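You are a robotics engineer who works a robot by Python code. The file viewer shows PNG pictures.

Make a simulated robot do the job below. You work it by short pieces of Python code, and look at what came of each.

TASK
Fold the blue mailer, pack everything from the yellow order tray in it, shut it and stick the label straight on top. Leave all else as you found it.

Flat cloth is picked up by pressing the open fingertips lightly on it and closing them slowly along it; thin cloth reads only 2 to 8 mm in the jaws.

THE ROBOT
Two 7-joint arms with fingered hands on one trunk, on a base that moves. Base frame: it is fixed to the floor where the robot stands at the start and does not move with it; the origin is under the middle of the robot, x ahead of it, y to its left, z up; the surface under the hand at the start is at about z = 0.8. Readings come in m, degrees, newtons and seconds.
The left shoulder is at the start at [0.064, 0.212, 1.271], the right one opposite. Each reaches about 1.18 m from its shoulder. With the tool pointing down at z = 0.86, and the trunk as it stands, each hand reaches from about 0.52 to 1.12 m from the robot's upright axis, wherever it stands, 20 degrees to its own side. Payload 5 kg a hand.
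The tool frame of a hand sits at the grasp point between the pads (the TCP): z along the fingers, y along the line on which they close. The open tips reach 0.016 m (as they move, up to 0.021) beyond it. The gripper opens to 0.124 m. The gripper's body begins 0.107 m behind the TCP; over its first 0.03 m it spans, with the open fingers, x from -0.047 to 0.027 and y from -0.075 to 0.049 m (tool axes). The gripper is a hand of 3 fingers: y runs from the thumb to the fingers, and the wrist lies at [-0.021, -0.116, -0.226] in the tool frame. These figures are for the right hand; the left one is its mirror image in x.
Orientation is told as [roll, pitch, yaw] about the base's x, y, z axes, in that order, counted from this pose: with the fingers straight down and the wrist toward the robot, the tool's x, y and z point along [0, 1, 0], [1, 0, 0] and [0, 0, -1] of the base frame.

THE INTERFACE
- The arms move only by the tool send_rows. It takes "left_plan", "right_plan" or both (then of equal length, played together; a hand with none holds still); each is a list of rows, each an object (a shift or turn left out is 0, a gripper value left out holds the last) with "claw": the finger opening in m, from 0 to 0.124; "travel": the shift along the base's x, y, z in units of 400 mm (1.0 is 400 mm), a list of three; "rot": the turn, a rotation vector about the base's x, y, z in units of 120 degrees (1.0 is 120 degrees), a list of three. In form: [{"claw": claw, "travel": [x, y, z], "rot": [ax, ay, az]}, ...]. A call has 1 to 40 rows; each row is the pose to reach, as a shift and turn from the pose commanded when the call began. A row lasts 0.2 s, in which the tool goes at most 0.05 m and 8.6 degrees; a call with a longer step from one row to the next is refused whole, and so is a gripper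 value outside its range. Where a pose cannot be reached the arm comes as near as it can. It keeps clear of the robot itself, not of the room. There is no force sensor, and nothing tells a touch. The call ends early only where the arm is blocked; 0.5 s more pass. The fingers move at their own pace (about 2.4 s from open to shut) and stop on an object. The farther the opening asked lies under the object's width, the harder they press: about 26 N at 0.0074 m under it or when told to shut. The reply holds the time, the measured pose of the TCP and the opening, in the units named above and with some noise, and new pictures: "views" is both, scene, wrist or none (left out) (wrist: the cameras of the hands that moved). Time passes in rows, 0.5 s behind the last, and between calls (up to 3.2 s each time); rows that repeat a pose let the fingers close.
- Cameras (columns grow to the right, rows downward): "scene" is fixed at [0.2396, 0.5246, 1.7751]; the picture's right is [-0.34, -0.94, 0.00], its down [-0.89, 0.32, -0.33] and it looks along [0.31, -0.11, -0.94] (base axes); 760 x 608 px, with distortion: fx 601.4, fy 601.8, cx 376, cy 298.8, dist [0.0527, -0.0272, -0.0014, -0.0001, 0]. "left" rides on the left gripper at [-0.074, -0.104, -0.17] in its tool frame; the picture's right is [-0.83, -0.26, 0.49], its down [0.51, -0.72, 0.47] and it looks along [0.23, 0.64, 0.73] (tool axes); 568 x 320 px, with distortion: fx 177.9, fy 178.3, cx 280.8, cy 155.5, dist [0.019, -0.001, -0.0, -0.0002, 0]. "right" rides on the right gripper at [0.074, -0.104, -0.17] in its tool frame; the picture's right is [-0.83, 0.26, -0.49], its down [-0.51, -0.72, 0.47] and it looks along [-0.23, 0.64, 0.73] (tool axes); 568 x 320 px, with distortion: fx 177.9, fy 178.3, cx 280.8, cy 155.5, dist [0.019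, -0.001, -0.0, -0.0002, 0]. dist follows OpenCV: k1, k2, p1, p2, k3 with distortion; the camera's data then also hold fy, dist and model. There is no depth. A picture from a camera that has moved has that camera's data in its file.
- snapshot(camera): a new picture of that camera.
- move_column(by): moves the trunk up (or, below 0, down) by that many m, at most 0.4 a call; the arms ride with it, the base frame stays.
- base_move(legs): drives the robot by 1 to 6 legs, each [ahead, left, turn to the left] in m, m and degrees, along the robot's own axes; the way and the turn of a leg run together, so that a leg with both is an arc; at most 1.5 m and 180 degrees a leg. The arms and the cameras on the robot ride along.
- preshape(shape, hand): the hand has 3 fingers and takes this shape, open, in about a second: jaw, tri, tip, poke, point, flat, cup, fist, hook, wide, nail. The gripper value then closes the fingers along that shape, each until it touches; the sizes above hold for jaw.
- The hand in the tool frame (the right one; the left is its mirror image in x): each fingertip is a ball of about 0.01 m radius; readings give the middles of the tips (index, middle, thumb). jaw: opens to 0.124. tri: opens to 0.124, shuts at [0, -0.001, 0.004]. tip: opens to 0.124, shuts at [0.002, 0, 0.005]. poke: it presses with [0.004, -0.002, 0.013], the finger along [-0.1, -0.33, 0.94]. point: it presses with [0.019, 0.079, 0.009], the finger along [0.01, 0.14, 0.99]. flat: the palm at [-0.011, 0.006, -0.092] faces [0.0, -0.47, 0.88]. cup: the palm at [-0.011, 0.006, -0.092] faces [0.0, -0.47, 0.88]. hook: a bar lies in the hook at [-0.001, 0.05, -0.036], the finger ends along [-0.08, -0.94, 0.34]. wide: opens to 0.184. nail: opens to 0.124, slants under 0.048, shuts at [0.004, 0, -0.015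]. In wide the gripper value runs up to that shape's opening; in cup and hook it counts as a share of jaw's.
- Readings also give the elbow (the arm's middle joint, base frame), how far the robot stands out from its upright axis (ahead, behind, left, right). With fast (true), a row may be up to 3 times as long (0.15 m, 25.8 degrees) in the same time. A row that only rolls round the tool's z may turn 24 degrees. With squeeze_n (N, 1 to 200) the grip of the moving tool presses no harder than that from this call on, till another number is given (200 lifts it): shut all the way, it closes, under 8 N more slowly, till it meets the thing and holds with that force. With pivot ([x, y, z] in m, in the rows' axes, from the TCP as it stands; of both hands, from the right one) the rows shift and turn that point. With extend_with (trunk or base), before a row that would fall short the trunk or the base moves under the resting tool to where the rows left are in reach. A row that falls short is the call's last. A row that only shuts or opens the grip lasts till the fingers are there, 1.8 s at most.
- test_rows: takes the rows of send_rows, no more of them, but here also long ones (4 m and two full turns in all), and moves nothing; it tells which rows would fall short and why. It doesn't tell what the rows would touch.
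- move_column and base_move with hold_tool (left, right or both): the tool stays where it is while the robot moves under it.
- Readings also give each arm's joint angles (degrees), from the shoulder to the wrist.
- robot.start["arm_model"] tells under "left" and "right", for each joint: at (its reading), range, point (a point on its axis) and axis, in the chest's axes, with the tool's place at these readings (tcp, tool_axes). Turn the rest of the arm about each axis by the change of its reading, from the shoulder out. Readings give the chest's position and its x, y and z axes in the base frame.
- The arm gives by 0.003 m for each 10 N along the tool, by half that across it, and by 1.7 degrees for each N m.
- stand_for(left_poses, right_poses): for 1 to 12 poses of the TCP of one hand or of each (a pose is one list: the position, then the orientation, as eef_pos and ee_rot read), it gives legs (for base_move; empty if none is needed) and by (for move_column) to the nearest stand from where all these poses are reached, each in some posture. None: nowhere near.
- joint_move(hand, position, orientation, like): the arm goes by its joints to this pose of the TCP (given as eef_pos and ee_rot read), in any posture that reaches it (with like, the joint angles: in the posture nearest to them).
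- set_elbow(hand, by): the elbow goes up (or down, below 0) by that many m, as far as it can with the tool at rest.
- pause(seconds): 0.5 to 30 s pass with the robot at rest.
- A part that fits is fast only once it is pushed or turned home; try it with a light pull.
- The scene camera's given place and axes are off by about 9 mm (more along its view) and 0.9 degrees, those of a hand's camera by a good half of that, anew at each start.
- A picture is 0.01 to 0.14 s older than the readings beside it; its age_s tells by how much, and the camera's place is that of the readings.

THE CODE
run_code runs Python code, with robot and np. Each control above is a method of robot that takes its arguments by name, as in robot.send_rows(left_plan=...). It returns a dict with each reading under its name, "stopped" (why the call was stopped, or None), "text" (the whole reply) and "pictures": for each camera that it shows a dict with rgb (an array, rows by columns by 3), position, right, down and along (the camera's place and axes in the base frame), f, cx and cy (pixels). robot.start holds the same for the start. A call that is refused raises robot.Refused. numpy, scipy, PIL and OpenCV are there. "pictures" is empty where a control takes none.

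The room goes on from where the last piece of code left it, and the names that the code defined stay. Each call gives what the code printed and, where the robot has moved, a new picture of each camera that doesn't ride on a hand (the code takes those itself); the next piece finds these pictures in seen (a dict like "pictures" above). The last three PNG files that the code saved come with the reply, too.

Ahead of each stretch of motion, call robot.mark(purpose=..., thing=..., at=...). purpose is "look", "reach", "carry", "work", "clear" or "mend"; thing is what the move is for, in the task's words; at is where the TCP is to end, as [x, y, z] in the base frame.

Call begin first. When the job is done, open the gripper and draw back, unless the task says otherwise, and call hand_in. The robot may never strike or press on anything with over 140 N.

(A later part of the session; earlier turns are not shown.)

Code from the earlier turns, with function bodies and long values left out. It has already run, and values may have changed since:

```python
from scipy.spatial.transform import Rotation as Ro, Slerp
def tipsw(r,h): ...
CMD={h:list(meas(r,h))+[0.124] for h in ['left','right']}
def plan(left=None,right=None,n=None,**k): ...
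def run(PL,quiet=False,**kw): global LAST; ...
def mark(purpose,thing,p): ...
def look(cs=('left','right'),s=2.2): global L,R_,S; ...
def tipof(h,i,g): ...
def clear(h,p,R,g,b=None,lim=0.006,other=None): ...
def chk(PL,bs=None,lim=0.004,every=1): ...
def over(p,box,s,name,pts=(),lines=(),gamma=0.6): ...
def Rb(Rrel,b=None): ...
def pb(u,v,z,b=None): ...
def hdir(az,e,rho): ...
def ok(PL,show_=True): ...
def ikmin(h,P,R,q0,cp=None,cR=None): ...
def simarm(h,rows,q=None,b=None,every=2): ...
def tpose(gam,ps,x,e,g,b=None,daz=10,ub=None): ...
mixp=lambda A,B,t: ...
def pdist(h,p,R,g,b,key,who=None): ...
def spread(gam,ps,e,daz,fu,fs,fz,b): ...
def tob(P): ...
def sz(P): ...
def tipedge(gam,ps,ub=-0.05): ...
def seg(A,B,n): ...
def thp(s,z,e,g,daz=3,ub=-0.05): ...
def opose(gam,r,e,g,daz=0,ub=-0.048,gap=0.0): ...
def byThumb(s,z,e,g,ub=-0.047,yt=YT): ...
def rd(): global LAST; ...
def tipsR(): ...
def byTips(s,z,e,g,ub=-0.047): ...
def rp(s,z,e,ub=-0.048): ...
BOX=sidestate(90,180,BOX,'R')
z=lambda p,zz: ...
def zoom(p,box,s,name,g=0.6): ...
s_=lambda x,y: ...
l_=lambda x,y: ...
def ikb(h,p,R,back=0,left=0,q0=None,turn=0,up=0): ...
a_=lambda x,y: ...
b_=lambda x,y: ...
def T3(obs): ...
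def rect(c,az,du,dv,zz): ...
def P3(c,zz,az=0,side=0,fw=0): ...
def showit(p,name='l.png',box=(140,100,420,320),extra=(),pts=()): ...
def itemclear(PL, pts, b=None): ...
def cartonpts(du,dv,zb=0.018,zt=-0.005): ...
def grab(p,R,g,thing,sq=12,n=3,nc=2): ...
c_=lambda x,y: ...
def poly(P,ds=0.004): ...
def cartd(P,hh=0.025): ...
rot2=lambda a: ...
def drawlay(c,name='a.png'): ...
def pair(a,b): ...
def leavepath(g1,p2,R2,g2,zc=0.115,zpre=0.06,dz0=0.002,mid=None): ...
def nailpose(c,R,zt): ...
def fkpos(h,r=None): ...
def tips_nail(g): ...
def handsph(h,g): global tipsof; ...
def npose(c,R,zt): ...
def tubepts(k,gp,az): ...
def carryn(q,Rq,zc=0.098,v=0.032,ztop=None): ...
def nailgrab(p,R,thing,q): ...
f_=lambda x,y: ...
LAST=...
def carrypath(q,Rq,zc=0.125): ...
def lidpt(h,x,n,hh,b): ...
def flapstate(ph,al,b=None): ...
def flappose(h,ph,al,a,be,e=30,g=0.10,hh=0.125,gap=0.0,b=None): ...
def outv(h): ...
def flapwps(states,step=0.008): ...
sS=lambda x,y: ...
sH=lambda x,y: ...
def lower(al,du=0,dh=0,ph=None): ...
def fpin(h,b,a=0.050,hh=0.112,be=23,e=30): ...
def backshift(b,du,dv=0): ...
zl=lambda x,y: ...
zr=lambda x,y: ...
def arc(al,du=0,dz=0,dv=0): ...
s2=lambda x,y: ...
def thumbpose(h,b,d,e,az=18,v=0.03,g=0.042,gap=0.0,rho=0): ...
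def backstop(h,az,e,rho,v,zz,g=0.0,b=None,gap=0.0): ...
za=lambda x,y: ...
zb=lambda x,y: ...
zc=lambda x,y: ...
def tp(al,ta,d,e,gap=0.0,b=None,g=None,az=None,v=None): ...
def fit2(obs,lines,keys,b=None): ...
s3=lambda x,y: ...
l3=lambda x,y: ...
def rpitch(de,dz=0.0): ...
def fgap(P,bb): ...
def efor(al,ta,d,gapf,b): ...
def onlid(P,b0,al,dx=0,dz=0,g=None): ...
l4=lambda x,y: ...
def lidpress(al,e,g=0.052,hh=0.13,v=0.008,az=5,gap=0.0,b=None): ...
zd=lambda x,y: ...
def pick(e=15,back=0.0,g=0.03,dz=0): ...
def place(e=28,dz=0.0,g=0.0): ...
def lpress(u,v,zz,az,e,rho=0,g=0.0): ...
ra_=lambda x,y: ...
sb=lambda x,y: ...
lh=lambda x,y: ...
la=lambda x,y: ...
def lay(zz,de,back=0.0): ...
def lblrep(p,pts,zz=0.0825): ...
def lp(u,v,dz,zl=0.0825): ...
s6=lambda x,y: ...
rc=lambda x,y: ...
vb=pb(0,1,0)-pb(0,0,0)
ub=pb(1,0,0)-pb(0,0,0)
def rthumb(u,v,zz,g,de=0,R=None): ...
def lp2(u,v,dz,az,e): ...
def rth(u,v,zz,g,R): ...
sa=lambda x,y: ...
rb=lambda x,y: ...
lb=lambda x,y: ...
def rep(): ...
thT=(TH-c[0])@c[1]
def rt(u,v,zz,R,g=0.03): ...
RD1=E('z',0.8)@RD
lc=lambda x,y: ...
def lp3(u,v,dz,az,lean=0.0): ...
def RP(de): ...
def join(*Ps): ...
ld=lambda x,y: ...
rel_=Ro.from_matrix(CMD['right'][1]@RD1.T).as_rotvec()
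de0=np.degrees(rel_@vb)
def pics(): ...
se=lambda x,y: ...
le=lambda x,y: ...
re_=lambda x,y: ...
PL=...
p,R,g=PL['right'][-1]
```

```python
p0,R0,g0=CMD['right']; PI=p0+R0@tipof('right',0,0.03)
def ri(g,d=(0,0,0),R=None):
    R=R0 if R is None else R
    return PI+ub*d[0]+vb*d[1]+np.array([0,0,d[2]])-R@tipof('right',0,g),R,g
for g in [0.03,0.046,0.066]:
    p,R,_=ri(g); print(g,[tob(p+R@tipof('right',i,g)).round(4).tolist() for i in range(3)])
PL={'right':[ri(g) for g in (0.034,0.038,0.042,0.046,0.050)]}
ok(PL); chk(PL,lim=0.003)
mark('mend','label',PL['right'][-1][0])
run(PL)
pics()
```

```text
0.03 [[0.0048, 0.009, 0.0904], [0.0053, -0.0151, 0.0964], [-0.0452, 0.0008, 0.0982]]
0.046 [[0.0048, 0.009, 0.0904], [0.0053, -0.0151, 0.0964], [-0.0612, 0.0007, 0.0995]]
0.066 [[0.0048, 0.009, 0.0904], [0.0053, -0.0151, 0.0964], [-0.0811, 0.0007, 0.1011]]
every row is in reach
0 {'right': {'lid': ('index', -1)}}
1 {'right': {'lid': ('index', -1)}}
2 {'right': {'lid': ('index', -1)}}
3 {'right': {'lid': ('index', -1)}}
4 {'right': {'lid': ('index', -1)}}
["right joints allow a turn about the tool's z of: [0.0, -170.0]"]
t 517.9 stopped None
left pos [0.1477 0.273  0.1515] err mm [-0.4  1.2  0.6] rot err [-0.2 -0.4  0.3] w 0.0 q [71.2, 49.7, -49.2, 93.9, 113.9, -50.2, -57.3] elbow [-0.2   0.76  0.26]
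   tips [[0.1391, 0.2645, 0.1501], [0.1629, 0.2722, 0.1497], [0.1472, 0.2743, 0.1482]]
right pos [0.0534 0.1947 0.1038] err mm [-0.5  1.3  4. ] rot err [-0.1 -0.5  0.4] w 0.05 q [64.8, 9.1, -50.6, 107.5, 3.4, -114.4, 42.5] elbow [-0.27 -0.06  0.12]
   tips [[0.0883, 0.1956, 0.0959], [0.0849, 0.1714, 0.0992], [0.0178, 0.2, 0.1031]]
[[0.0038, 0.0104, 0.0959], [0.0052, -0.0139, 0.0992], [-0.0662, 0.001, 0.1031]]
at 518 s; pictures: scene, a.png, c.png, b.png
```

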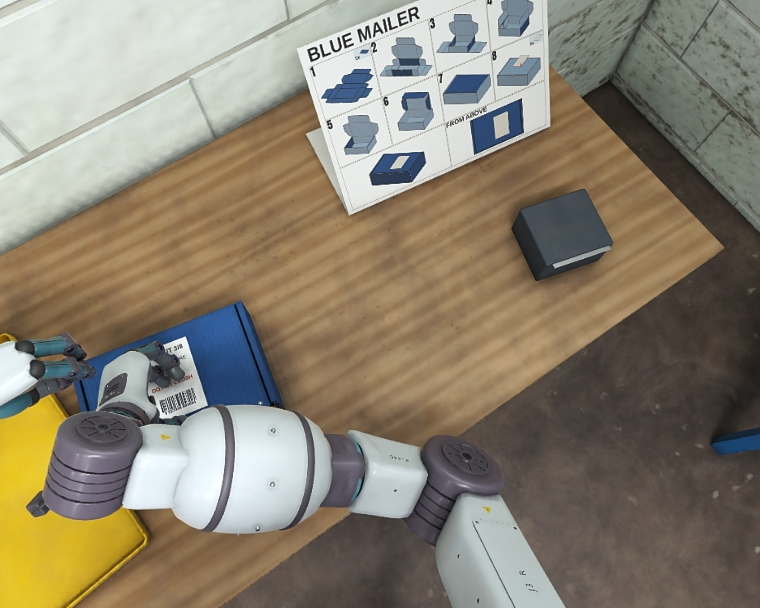

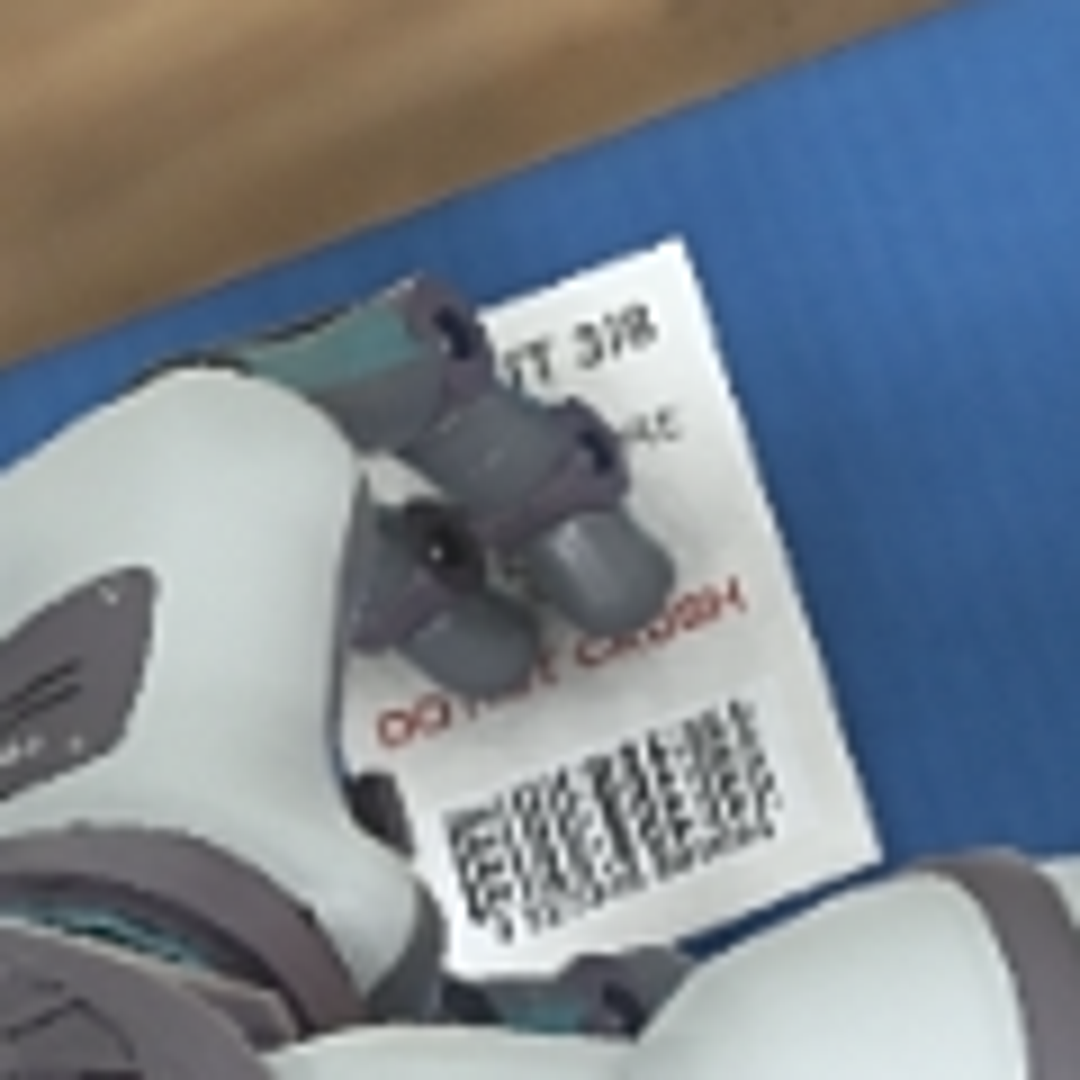

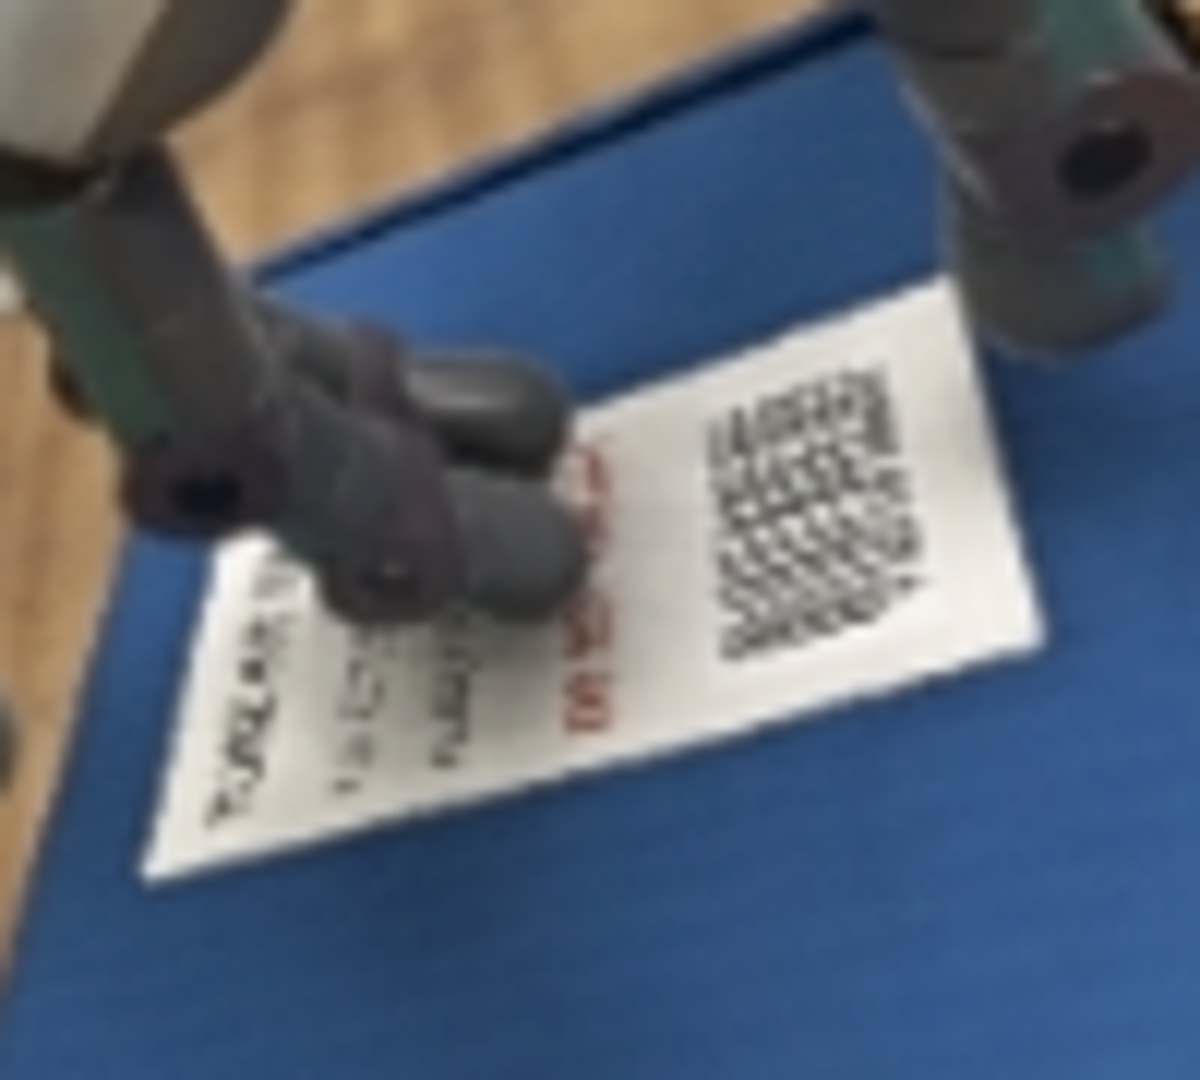

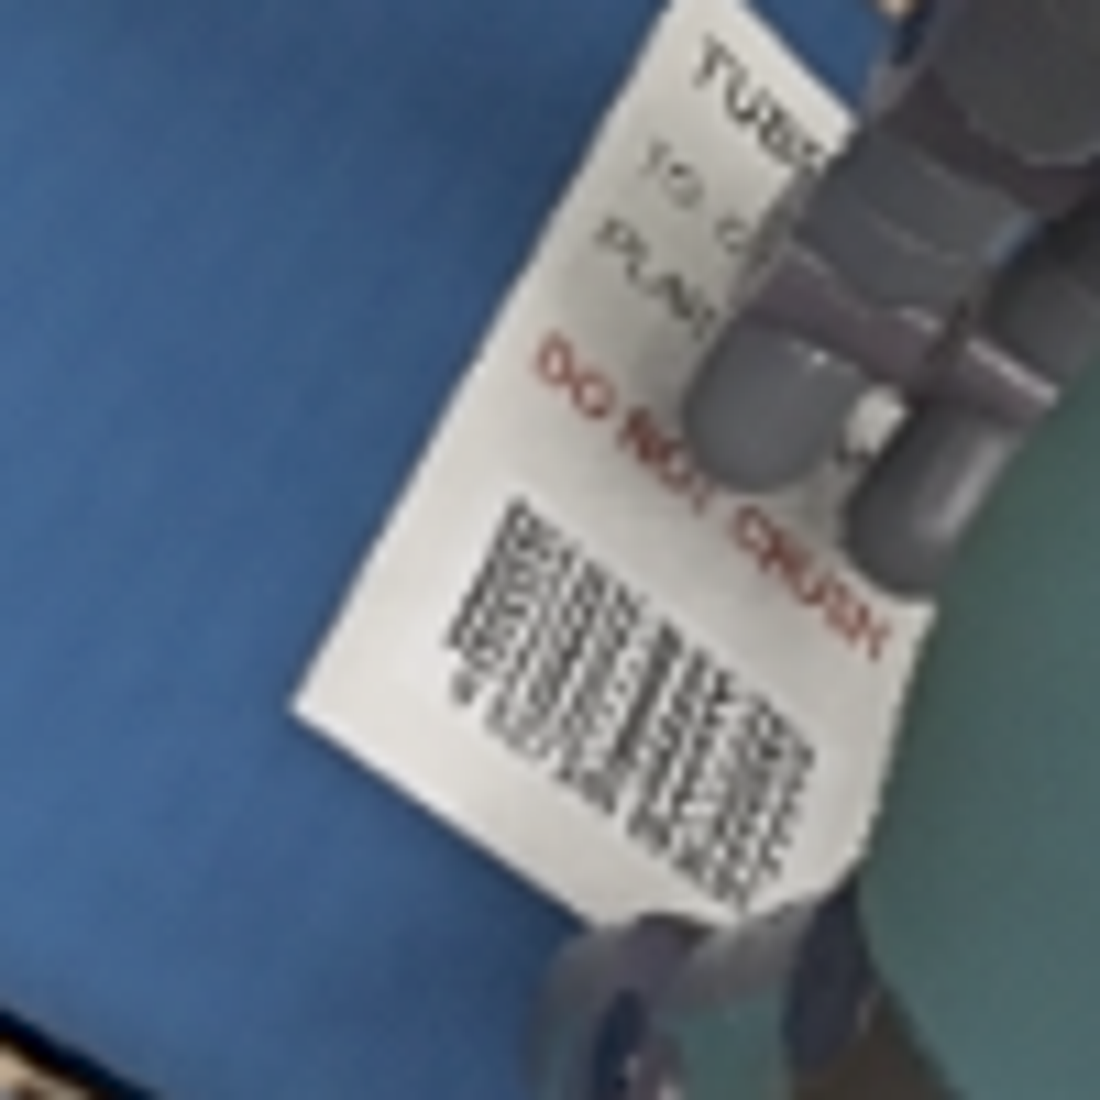

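```python
RL=Rb(hdir(0,94,0)); GS=0.05
TT=np.array([tipof('right',i,GS) for i in range(2)]); print(TT)
def rs(u,v,dz,R=None,g=None):
    R=RL if R is None else R; T=TT@R.T; zl=0.0845+(u-0.06)*0.038
    p=pb(u,v,0)-T.mean(0); p[2]=zl+0.012-T[:,2].min()+dz; return p,R,GS if g is None else g
Lh=lambda dz: lp2(0.04,0.106,dz,-72,60)
Pl=plan(left=[Lh(0.008)+(0.015,),Lh(-0.003)+(0.005,)])['left']
Pr=plan(right=[rs(0.005,-0.003,-0.0033)+(0.005,)],wmax=4)['right']
print(len(Pl),len(Pr))
n=max(len(Pl),len(Pr)); Pl=Pl+[Pl[-1]]*(n-len(Pl)); Pr=[tuple(CMD['right'])]*(n-len(Pr))+Pr
Pr+= [rs(0.010,-0.001,-0.0033),rs(0.016,0.002,-0.0033)]; Pl+=[Pl[-1]]*2
PL={'left':Pl,'right':Pr}
ok(PL); chk(PL,lim=-0.003); q=simarm('right',Pr); simarm('left',Pl,every=4)
for p,R,g in Pr: print([tob(p+R@tipof('right',i,g)).round(4).tolist() for i in range(3)])
for u,v in [(0.054,0.014),(0.054,-0.012),(-0.041,-0.012),(-0.041,0.014)]:
    a=rs(u,v,-0.0033); print(u,v,ikmin('right',a[0],a[1],q)[0].round(0),clear('right',*a,BOX,0.004,Lh(-0.003)))
```

```text
[[ 0.0088  0.035   0.0045]
 [-0.016   0.035   0.0048]]
6 4
every row is in reach
5 {'left': {'lid': ('thumb', -3)}}
6 {'left': {'lid': ('thumb', -3)}}
7 {'left': {'lid': ('thumb', -3)}}
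0 [0.054 0.193 0.1  ] [  67   11  -53  107    7 -114   46] 0.0 0.0 el [-0.26 -0.08  0.14] env 84 box 126
2 [0.054 0.193 0.099] [  66   11  -51  108    8 -112   47] 0.0 0.0 el [-0.27 -0.08  0.13] env 81 box 127
4 [0.054 0.193 0.099] [  62   13  -47  111   10 -108   49] 0.0 0.0 el [-0.29 -0.09  0.11] env 78 box 126
6 [0.059 0.193 0.099] [  61   13  -45  111   12 -105   50] 0.0 0.0 el [-0.3  -0.09  0.11] env 78 box 123
7 [0.065 0.195 0.099] [  62   13  -45  110   12 -104   50] 0.0 0.0 el [-0.3  -0.09  0.11] env 77 box 121
0 [0.146 0.276 0.139] [ 70  49 -49  93 115 -50 -59] 0.0 0.0 el [-0.21  0.76  0.26] env 154 box 227
4 [0.14  0.285 0.102] [ 66  49 -48  91 117 -49 -65] 0.0 0.0 el [-0.22  0.76  0.24] env 121 box 212
7 [0.14  0.285 0.098] [ 66  49 -48  91 117 -49 -65] 0.0 0.0 el [-0.22  0.76  0.24] env 117 box 210
[[0.0048, 0.009, 0.0904], [0.0053, -0.0151, 0.0964], [-0.0652, 0.0007, 0.0998]]
[[0.0048, 0.009, 0.0904], [0.0053, -0.0151, 0.0964], [-0.0652, 0.0007, 0.0998]]
[[0.0048, 0.0092, 0.0906], [0.0052, -0.0152, 0.0951], [-0.0652, 0.0007, 0.0993]]
[[0.0049, 0.0093, 0.0909], [0.0051, -0.0154, 0.0937], [-0.0652, 0.0007, 0.0988]]
[[0.0049, 0.0094, 0.0911], [0.0051, -0.0154, 0.0924], [-0.0652, 0.0006, 0.0983]]
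[[0.005, 0.0094, 0.0914], [0.005, -0.0154, 0.0911], [-0.0652, 0.0006, 0.0978]]
[[0.01, 0.0114, 0.0916], [0.01, -0.0134, 0.0913], [-0.0602, 0.0026, 0.098]]
[[0.016, 0.0144, 0.0918], [0.016, -0.0104, 0.0915], [-0.0542, 0.0056, 0.0982]]
0.054 0.014 [  64.   11.  -45.  104.   12. -102.   48.] {'lid': ('middle', 1)}
0.054 -0.012 [  64.   13.  -44.  105.   13. -101.   47.] {'lid': ('middle', 1)}
-0.041 -0.012 [  58.   15.  -46.  118.   10. -108.   52.] {'lid': ('middle', -2)}
-0.041 0.014 [  59.   12.  -48.  117.    9. -109.   53.] {'lid': ('middle', -2)}
at 518 s; pictures: scene
```

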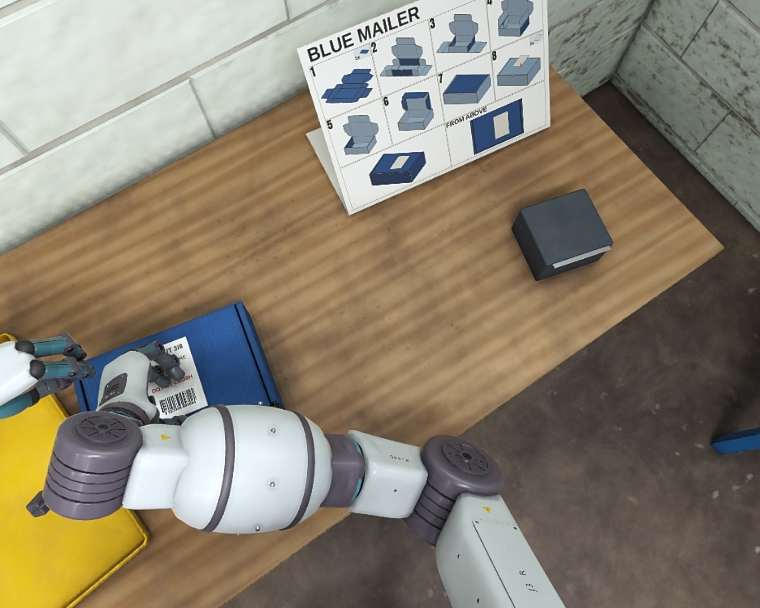

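```python
Pr=Pr[:-2]+[rs(0.000,-0.005,-0.0033),rs(-0.005,-0.007,-0.0033)]
PL={'left':Pl,'right':Pr}; ok(PL)
mark('work','label',Pr[-1][0])
run(PL)
pics()
print([tob(t).round(4).tolist() for t in tipsw(LAST,'left')])
```

```text
every row is in reach
["left joints allow a turn about the tool's z of: [130.0, -30.0]", "right joints allow a turn about the tool's z of: [20.0, -240.0]"]
t 520.0 stopped None
left pos [0.1407 0.2856 0.0978] err mm [0.2 0.9 0.2] rot err [-0.3 -0.3  0.1] w 0.0 q [65.0, 49.1, -46.7, 91.7, 117.1, -49.4, -65.2] elbow [-0.22  0.76  0.23]
   tips [[0.132, 0.277, 0.0967], [0.1559, 0.2846, 0.0961], [0.1402, 0.2867, 0.0945]]
right pos [0.0449 0.1911 0.1013] err mm [1.8 0.6 3.3] rot err [ 0.  -0.8  0.6] w 0.0518 q [59.9, 13.6, -45.0, 113.9, 10.9, -105.5, 49.5] elbow [-0.31 -0.1   0.1 ]
   tips [[0.0844, 0.1925, 0.0931], [0.0765, 0.1689, 0.093], [0.0094, 0.1972, 0.0997]]
[[0.0006, 0.0066, 0.0931], [-0.0026, -0.018, 0.093], [-0.0739, -0.0034, 0.0997]]
[[0.0308, 0.0988, 0.0967], [0.0527, 0.1109, 0.0961], [0.0369, 0.1099, 0.0945]]
at 520 s; pictures: scene, a.png, c.png, b.png
```

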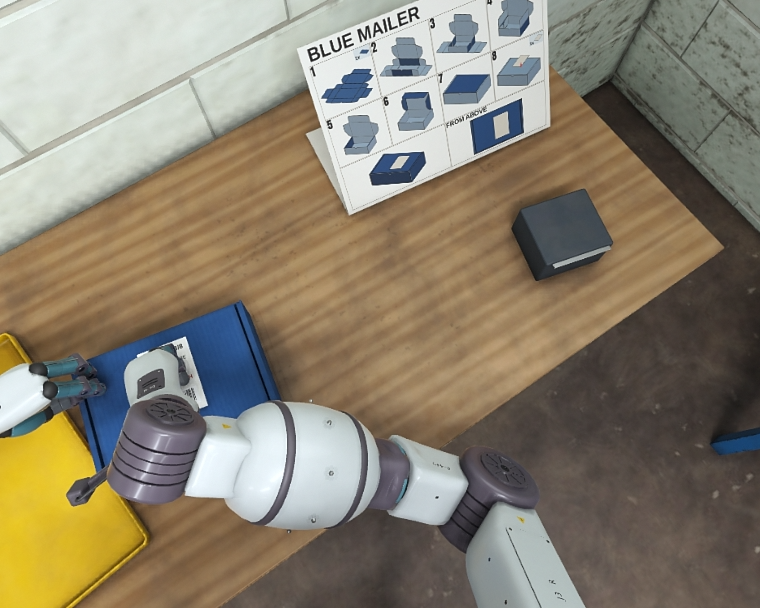

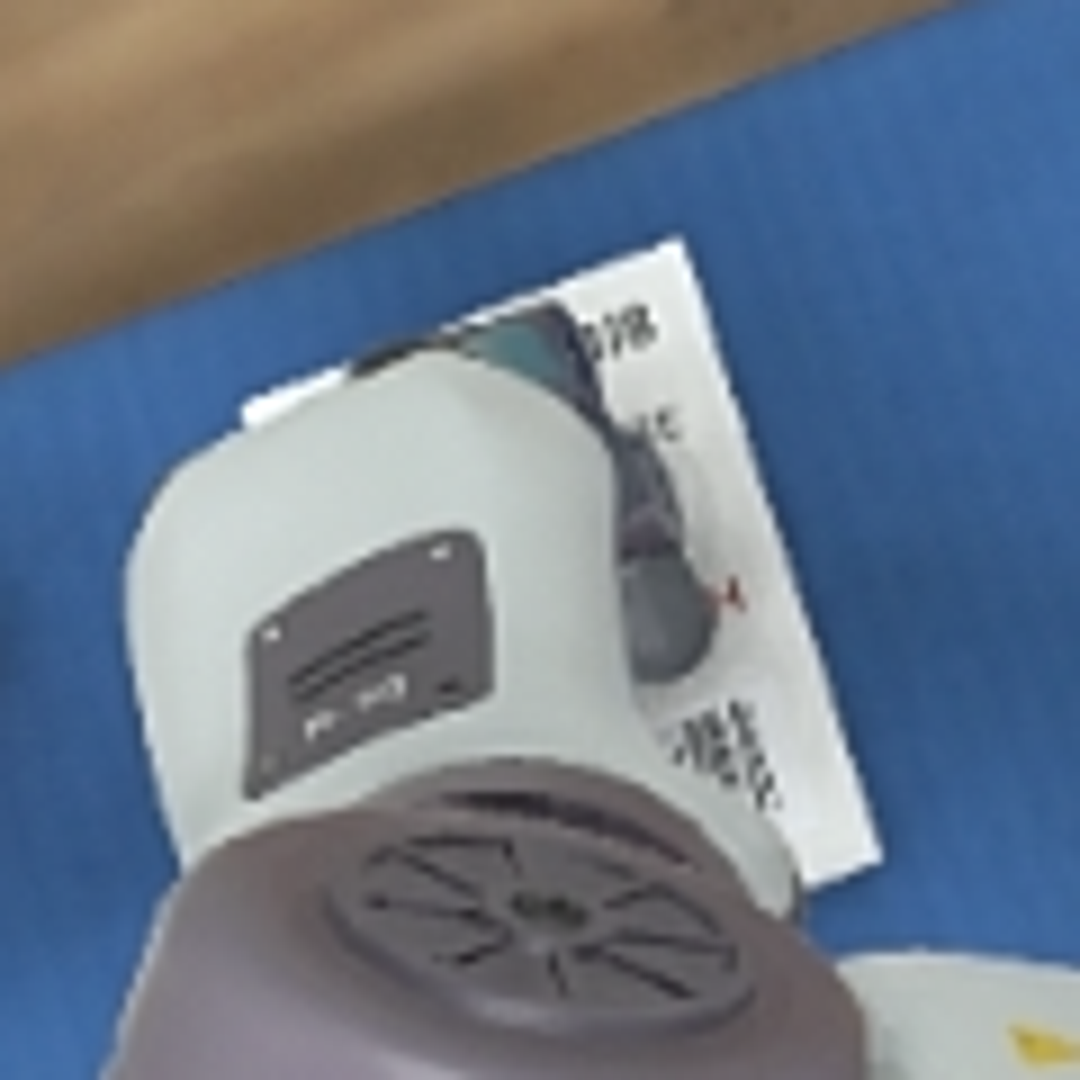

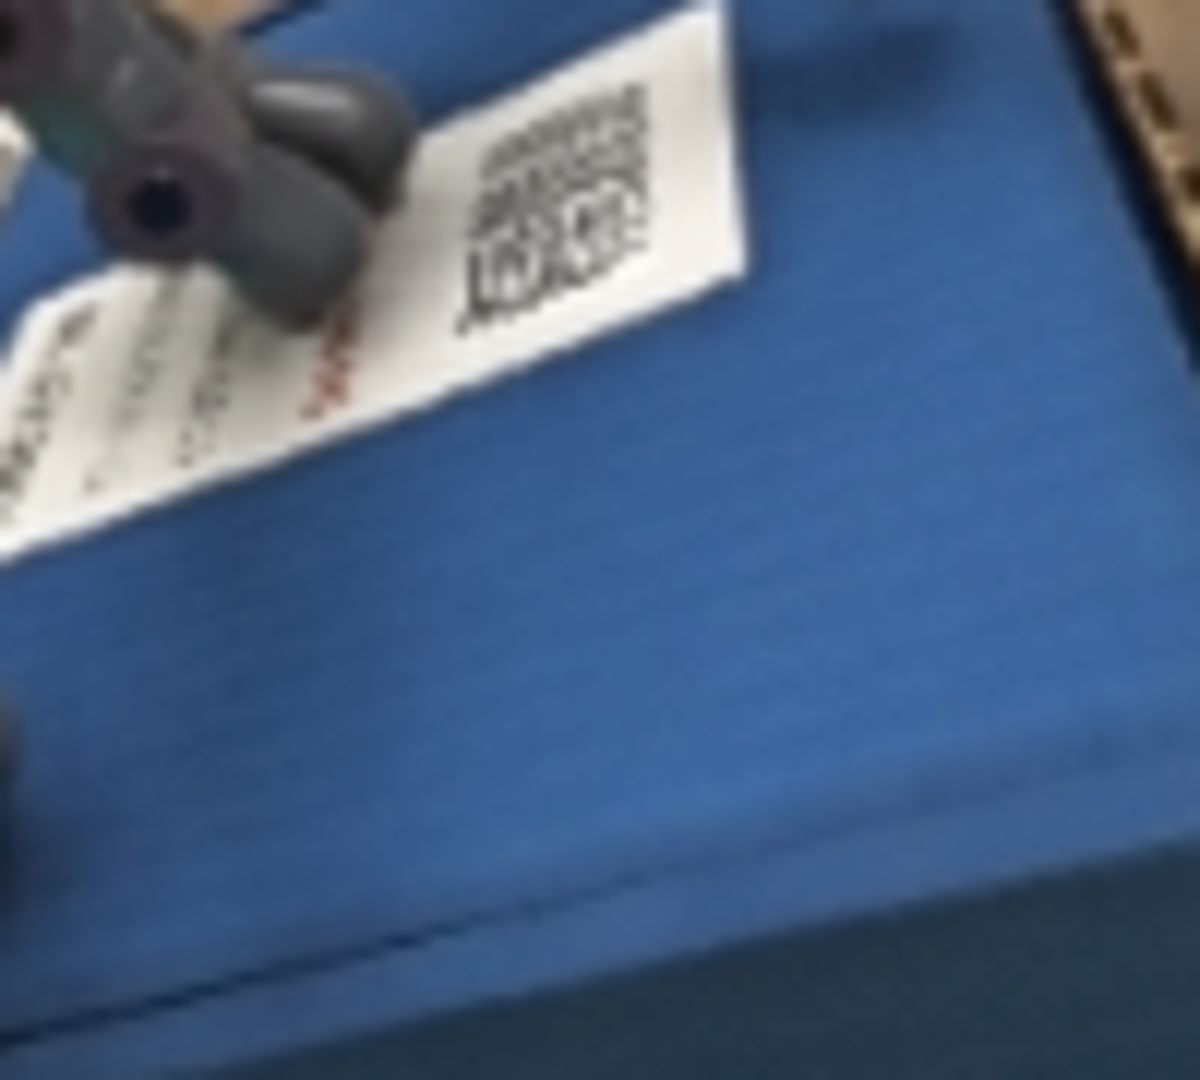

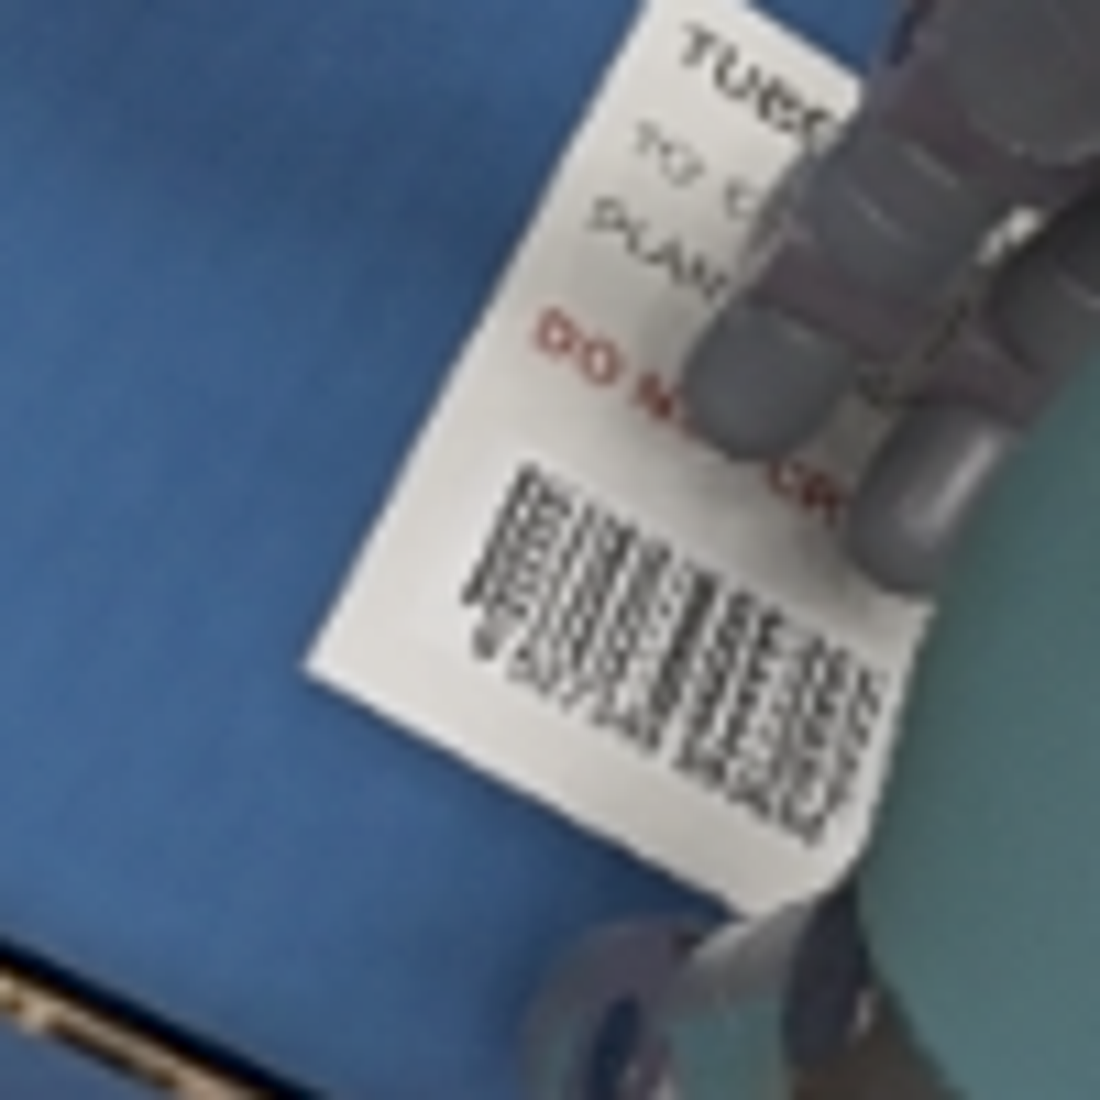

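```python
st=0.007
Pr=plan(right=[rs(-0.018,-0.011,-0.0033)+(st,),rs(-0.038,-0.011,-0.0033)+(st,),rs(-0.043,-0.004,-0.0033)+(st,),rs(-0.043,0.008,-0.0033)+(st,),rs(-0.037,0.015,-0.0033)+(st,),rs(-0.01,0.015,-0.0033)+(st,)])['right']
Pl=[Lh(-0.0045)]*len(Pr)
PL={'left':Pl,'right':Pr}; print(len(Pr)); ok(PL); chk(PL,lim=-0.005)
mark('work','label',Pr[-1][0])
run(PL)
pics()
over(L,(240,60,480,260),5.6,'c.png',gamma=0.7)
```

```text
13
every row is in reach
["left joints allow a turn about the tool's z of: [130.0, -30.0]", "right joints allow a turn about the tool's z of: [20.0, -240.0]"]
t 522.9 stopped None
left pos [0.1409 0.2857 0.0974] err mm [0.5 1.  1.3] rot err [-0.2 -0.2  0.2] w 0.0 q [65.1, 49.0, -46.7, 91.6, 117.0, -49.5, -65.2] elbow [-0.22  0.76  0.23]
   tips [[0.1323, 0.2771, 0.0963], [0.1561, 0.2848, 0.0957], [0.1404, 0.2868, 0.0941]]
right pos [0.041  0.2134 0.1008] err mm [-1.5  0.4  3. ] rot err [-0.2 -0.3  0.7] w 0.0513 q [62.5, 13.6, -49.1, 113.1, 12.5, -106.1, 53.5] elbow [-0.29 -0.09  0.11]
   tips [[0.0775, 0.2147, 0.0929], [0.0726, 0.1913, 0.0922], [0.0055, 0.2195, 0.0995]]
[[-0.0105, 0.0271, 0.0929], [-0.0108, 0.0032, 0.0922], [-0.082, 0.0177, 0.0995]]
at 523 s; pictures: scene, a.png, b.png, c.png
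```

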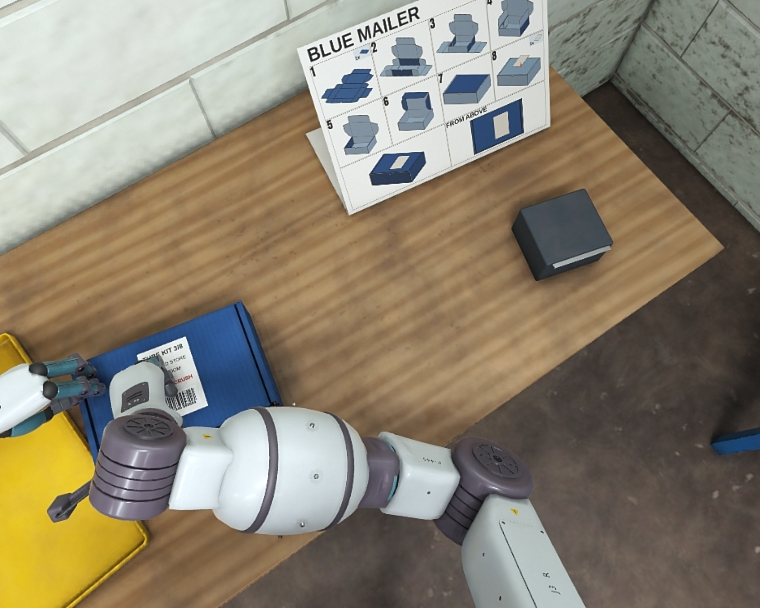

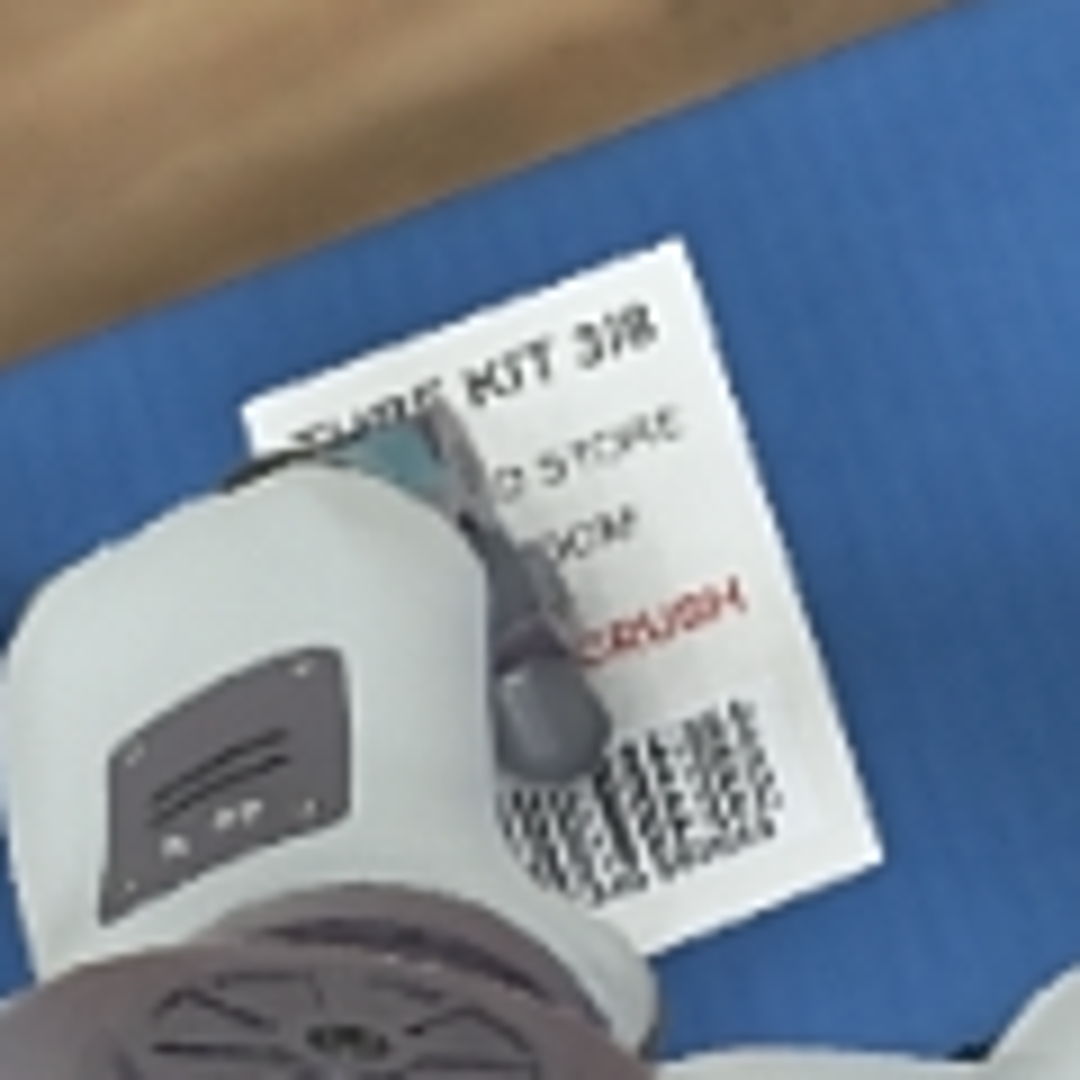

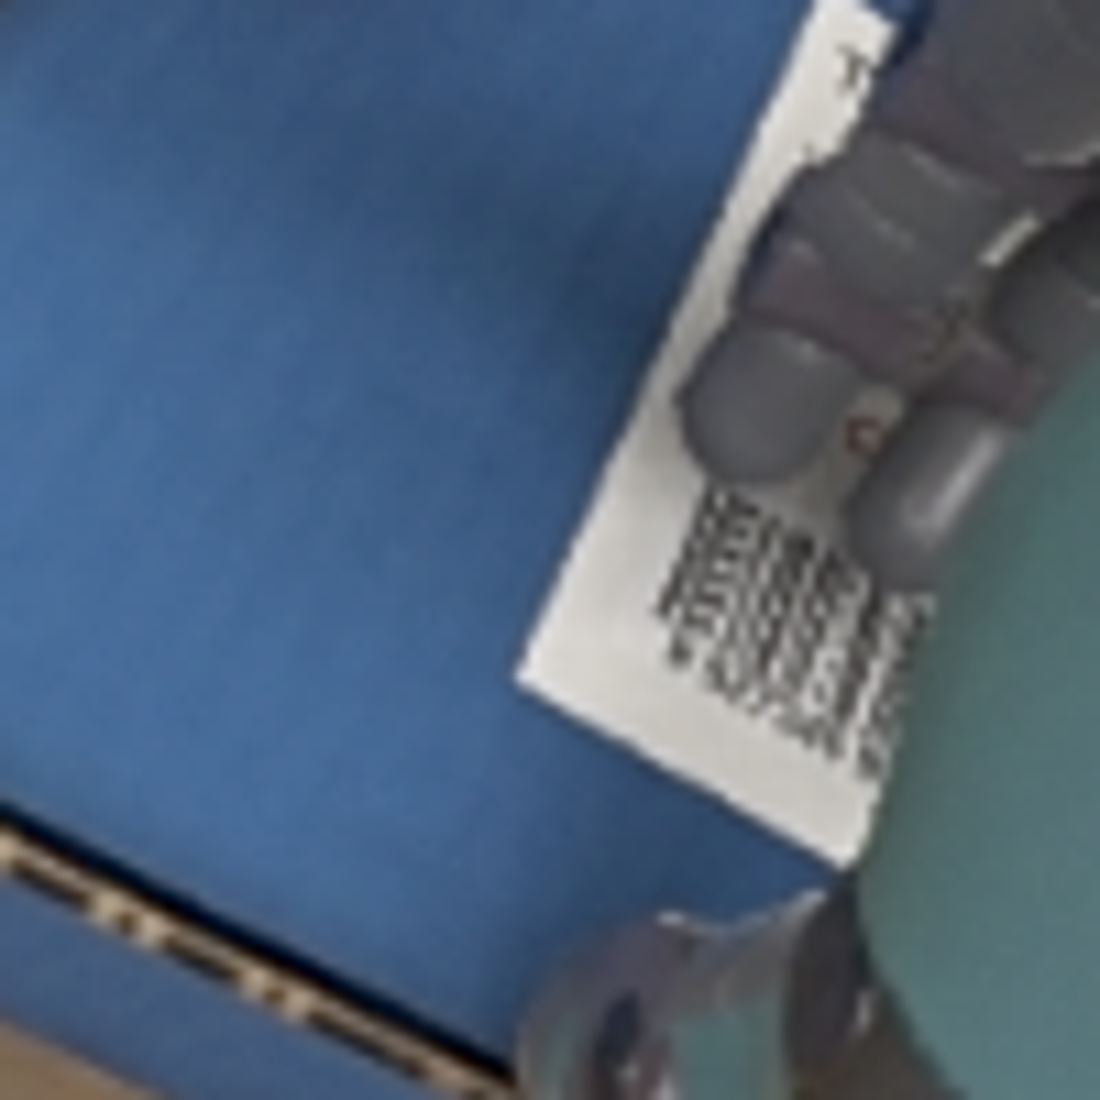

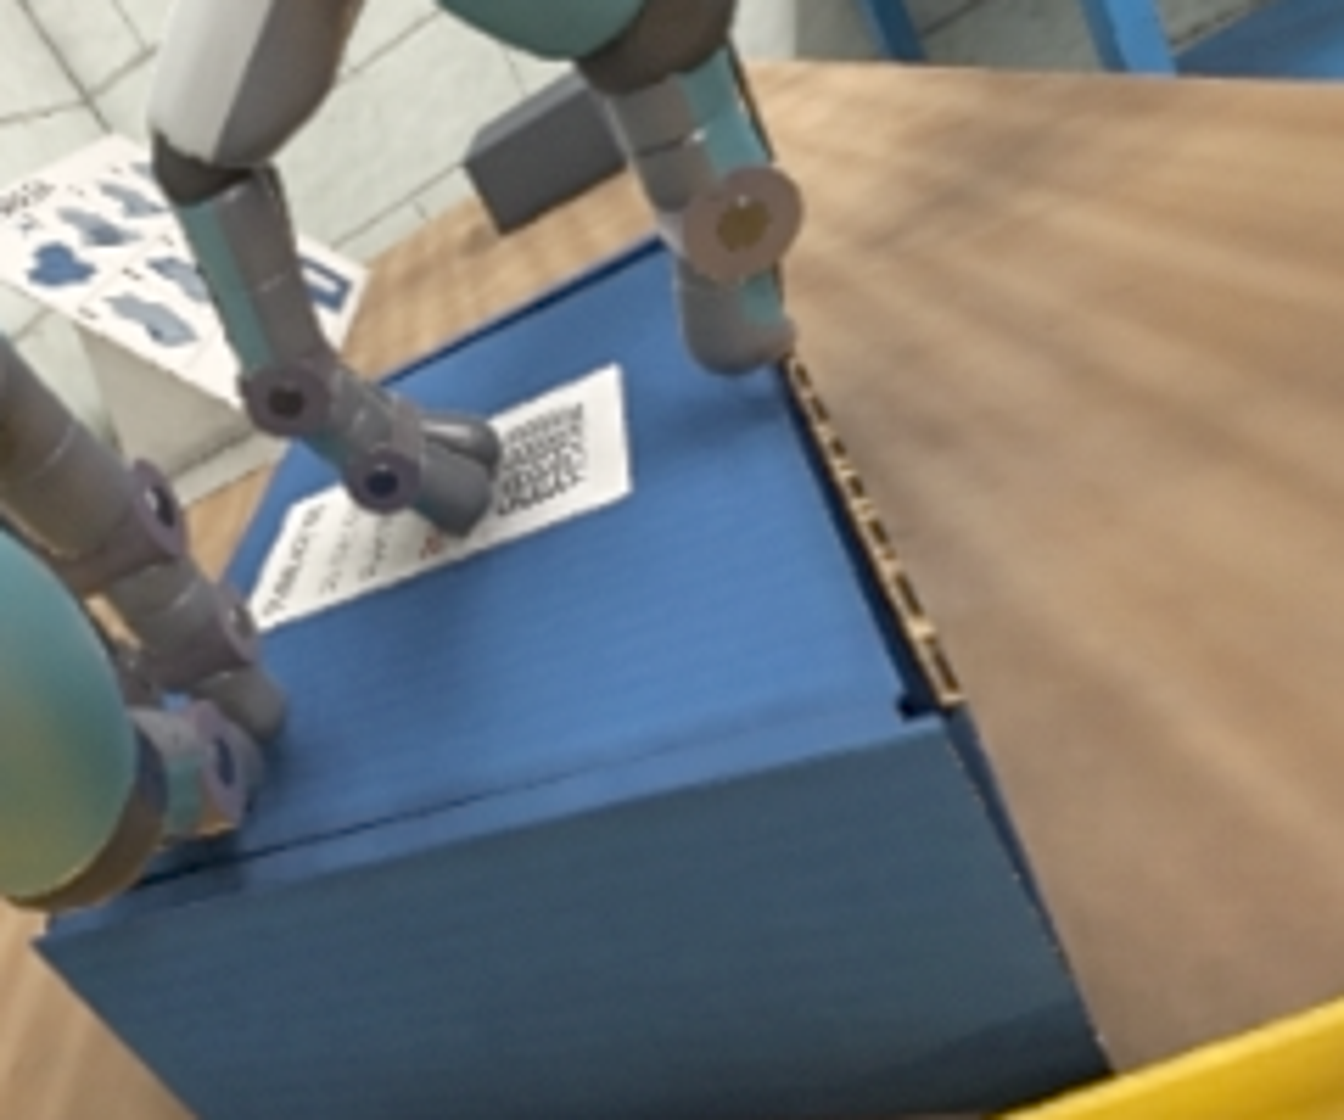

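```python
Pr=plan(right=[rs(0.049,0.015,-0.0036)+(st,),rs(0.056,0.008,-0.0036)+(st,),rs(0.056,-0.004,-0.0036)+(st,),rs(0.049,-0.011,-0.0036)+(st,),rs(0.008,-0.011,-0.0036)+(st,)])['right']
PL={'right':Pr}; print(len(Pr)); ok(PL); chk(PL,lim=-0.005)
mark('work','label',Pr[-1][0])
run(PL)
look(())
over(S,(60,280,300,490),5.0,'a.png',gamma=0.8)
over(L,(240,60,480,260),5.6,'c.png',gamma=0.7)
```

```text
19
every row is in reach
["right joints allow a turn about the tool's z of: [20.0, -240.0]"]
t 527.0 stopped None
left pos [0.1408 0.2857 0.0973] err mm [0.4 1.1 1.2] rot err [-0.2 -0.2  0.2] w 0.0 q [65.0, 49.0, -46.7, 91.6, 117.1, -49.5, -65.3] elbow [-0.23  0.76  0.23]
   tips [[0.1322, 0.2772, 0.0962], [0.156, 0.2848, 0.0956], [0.1401, 0.2863, 0.0949]]
right pos [0.056  0.1844 0.1017] err mm [1.  0.4 3.5] rot err [-0.  -0.7  0.5] w 0.0492 q [62.6, 15.9, -47.0, 112.5, 14.1, -103.8, 51.9] elbow [-0.29 -0.12  0.12]
   tips [[0.0908, 0.1859, 0.0952], [0.0876, 0.1622, 0.0933], [0.0206, 0.1906, 0.1002]]
at 527 s; pictures: scene, a.png, c.png
```

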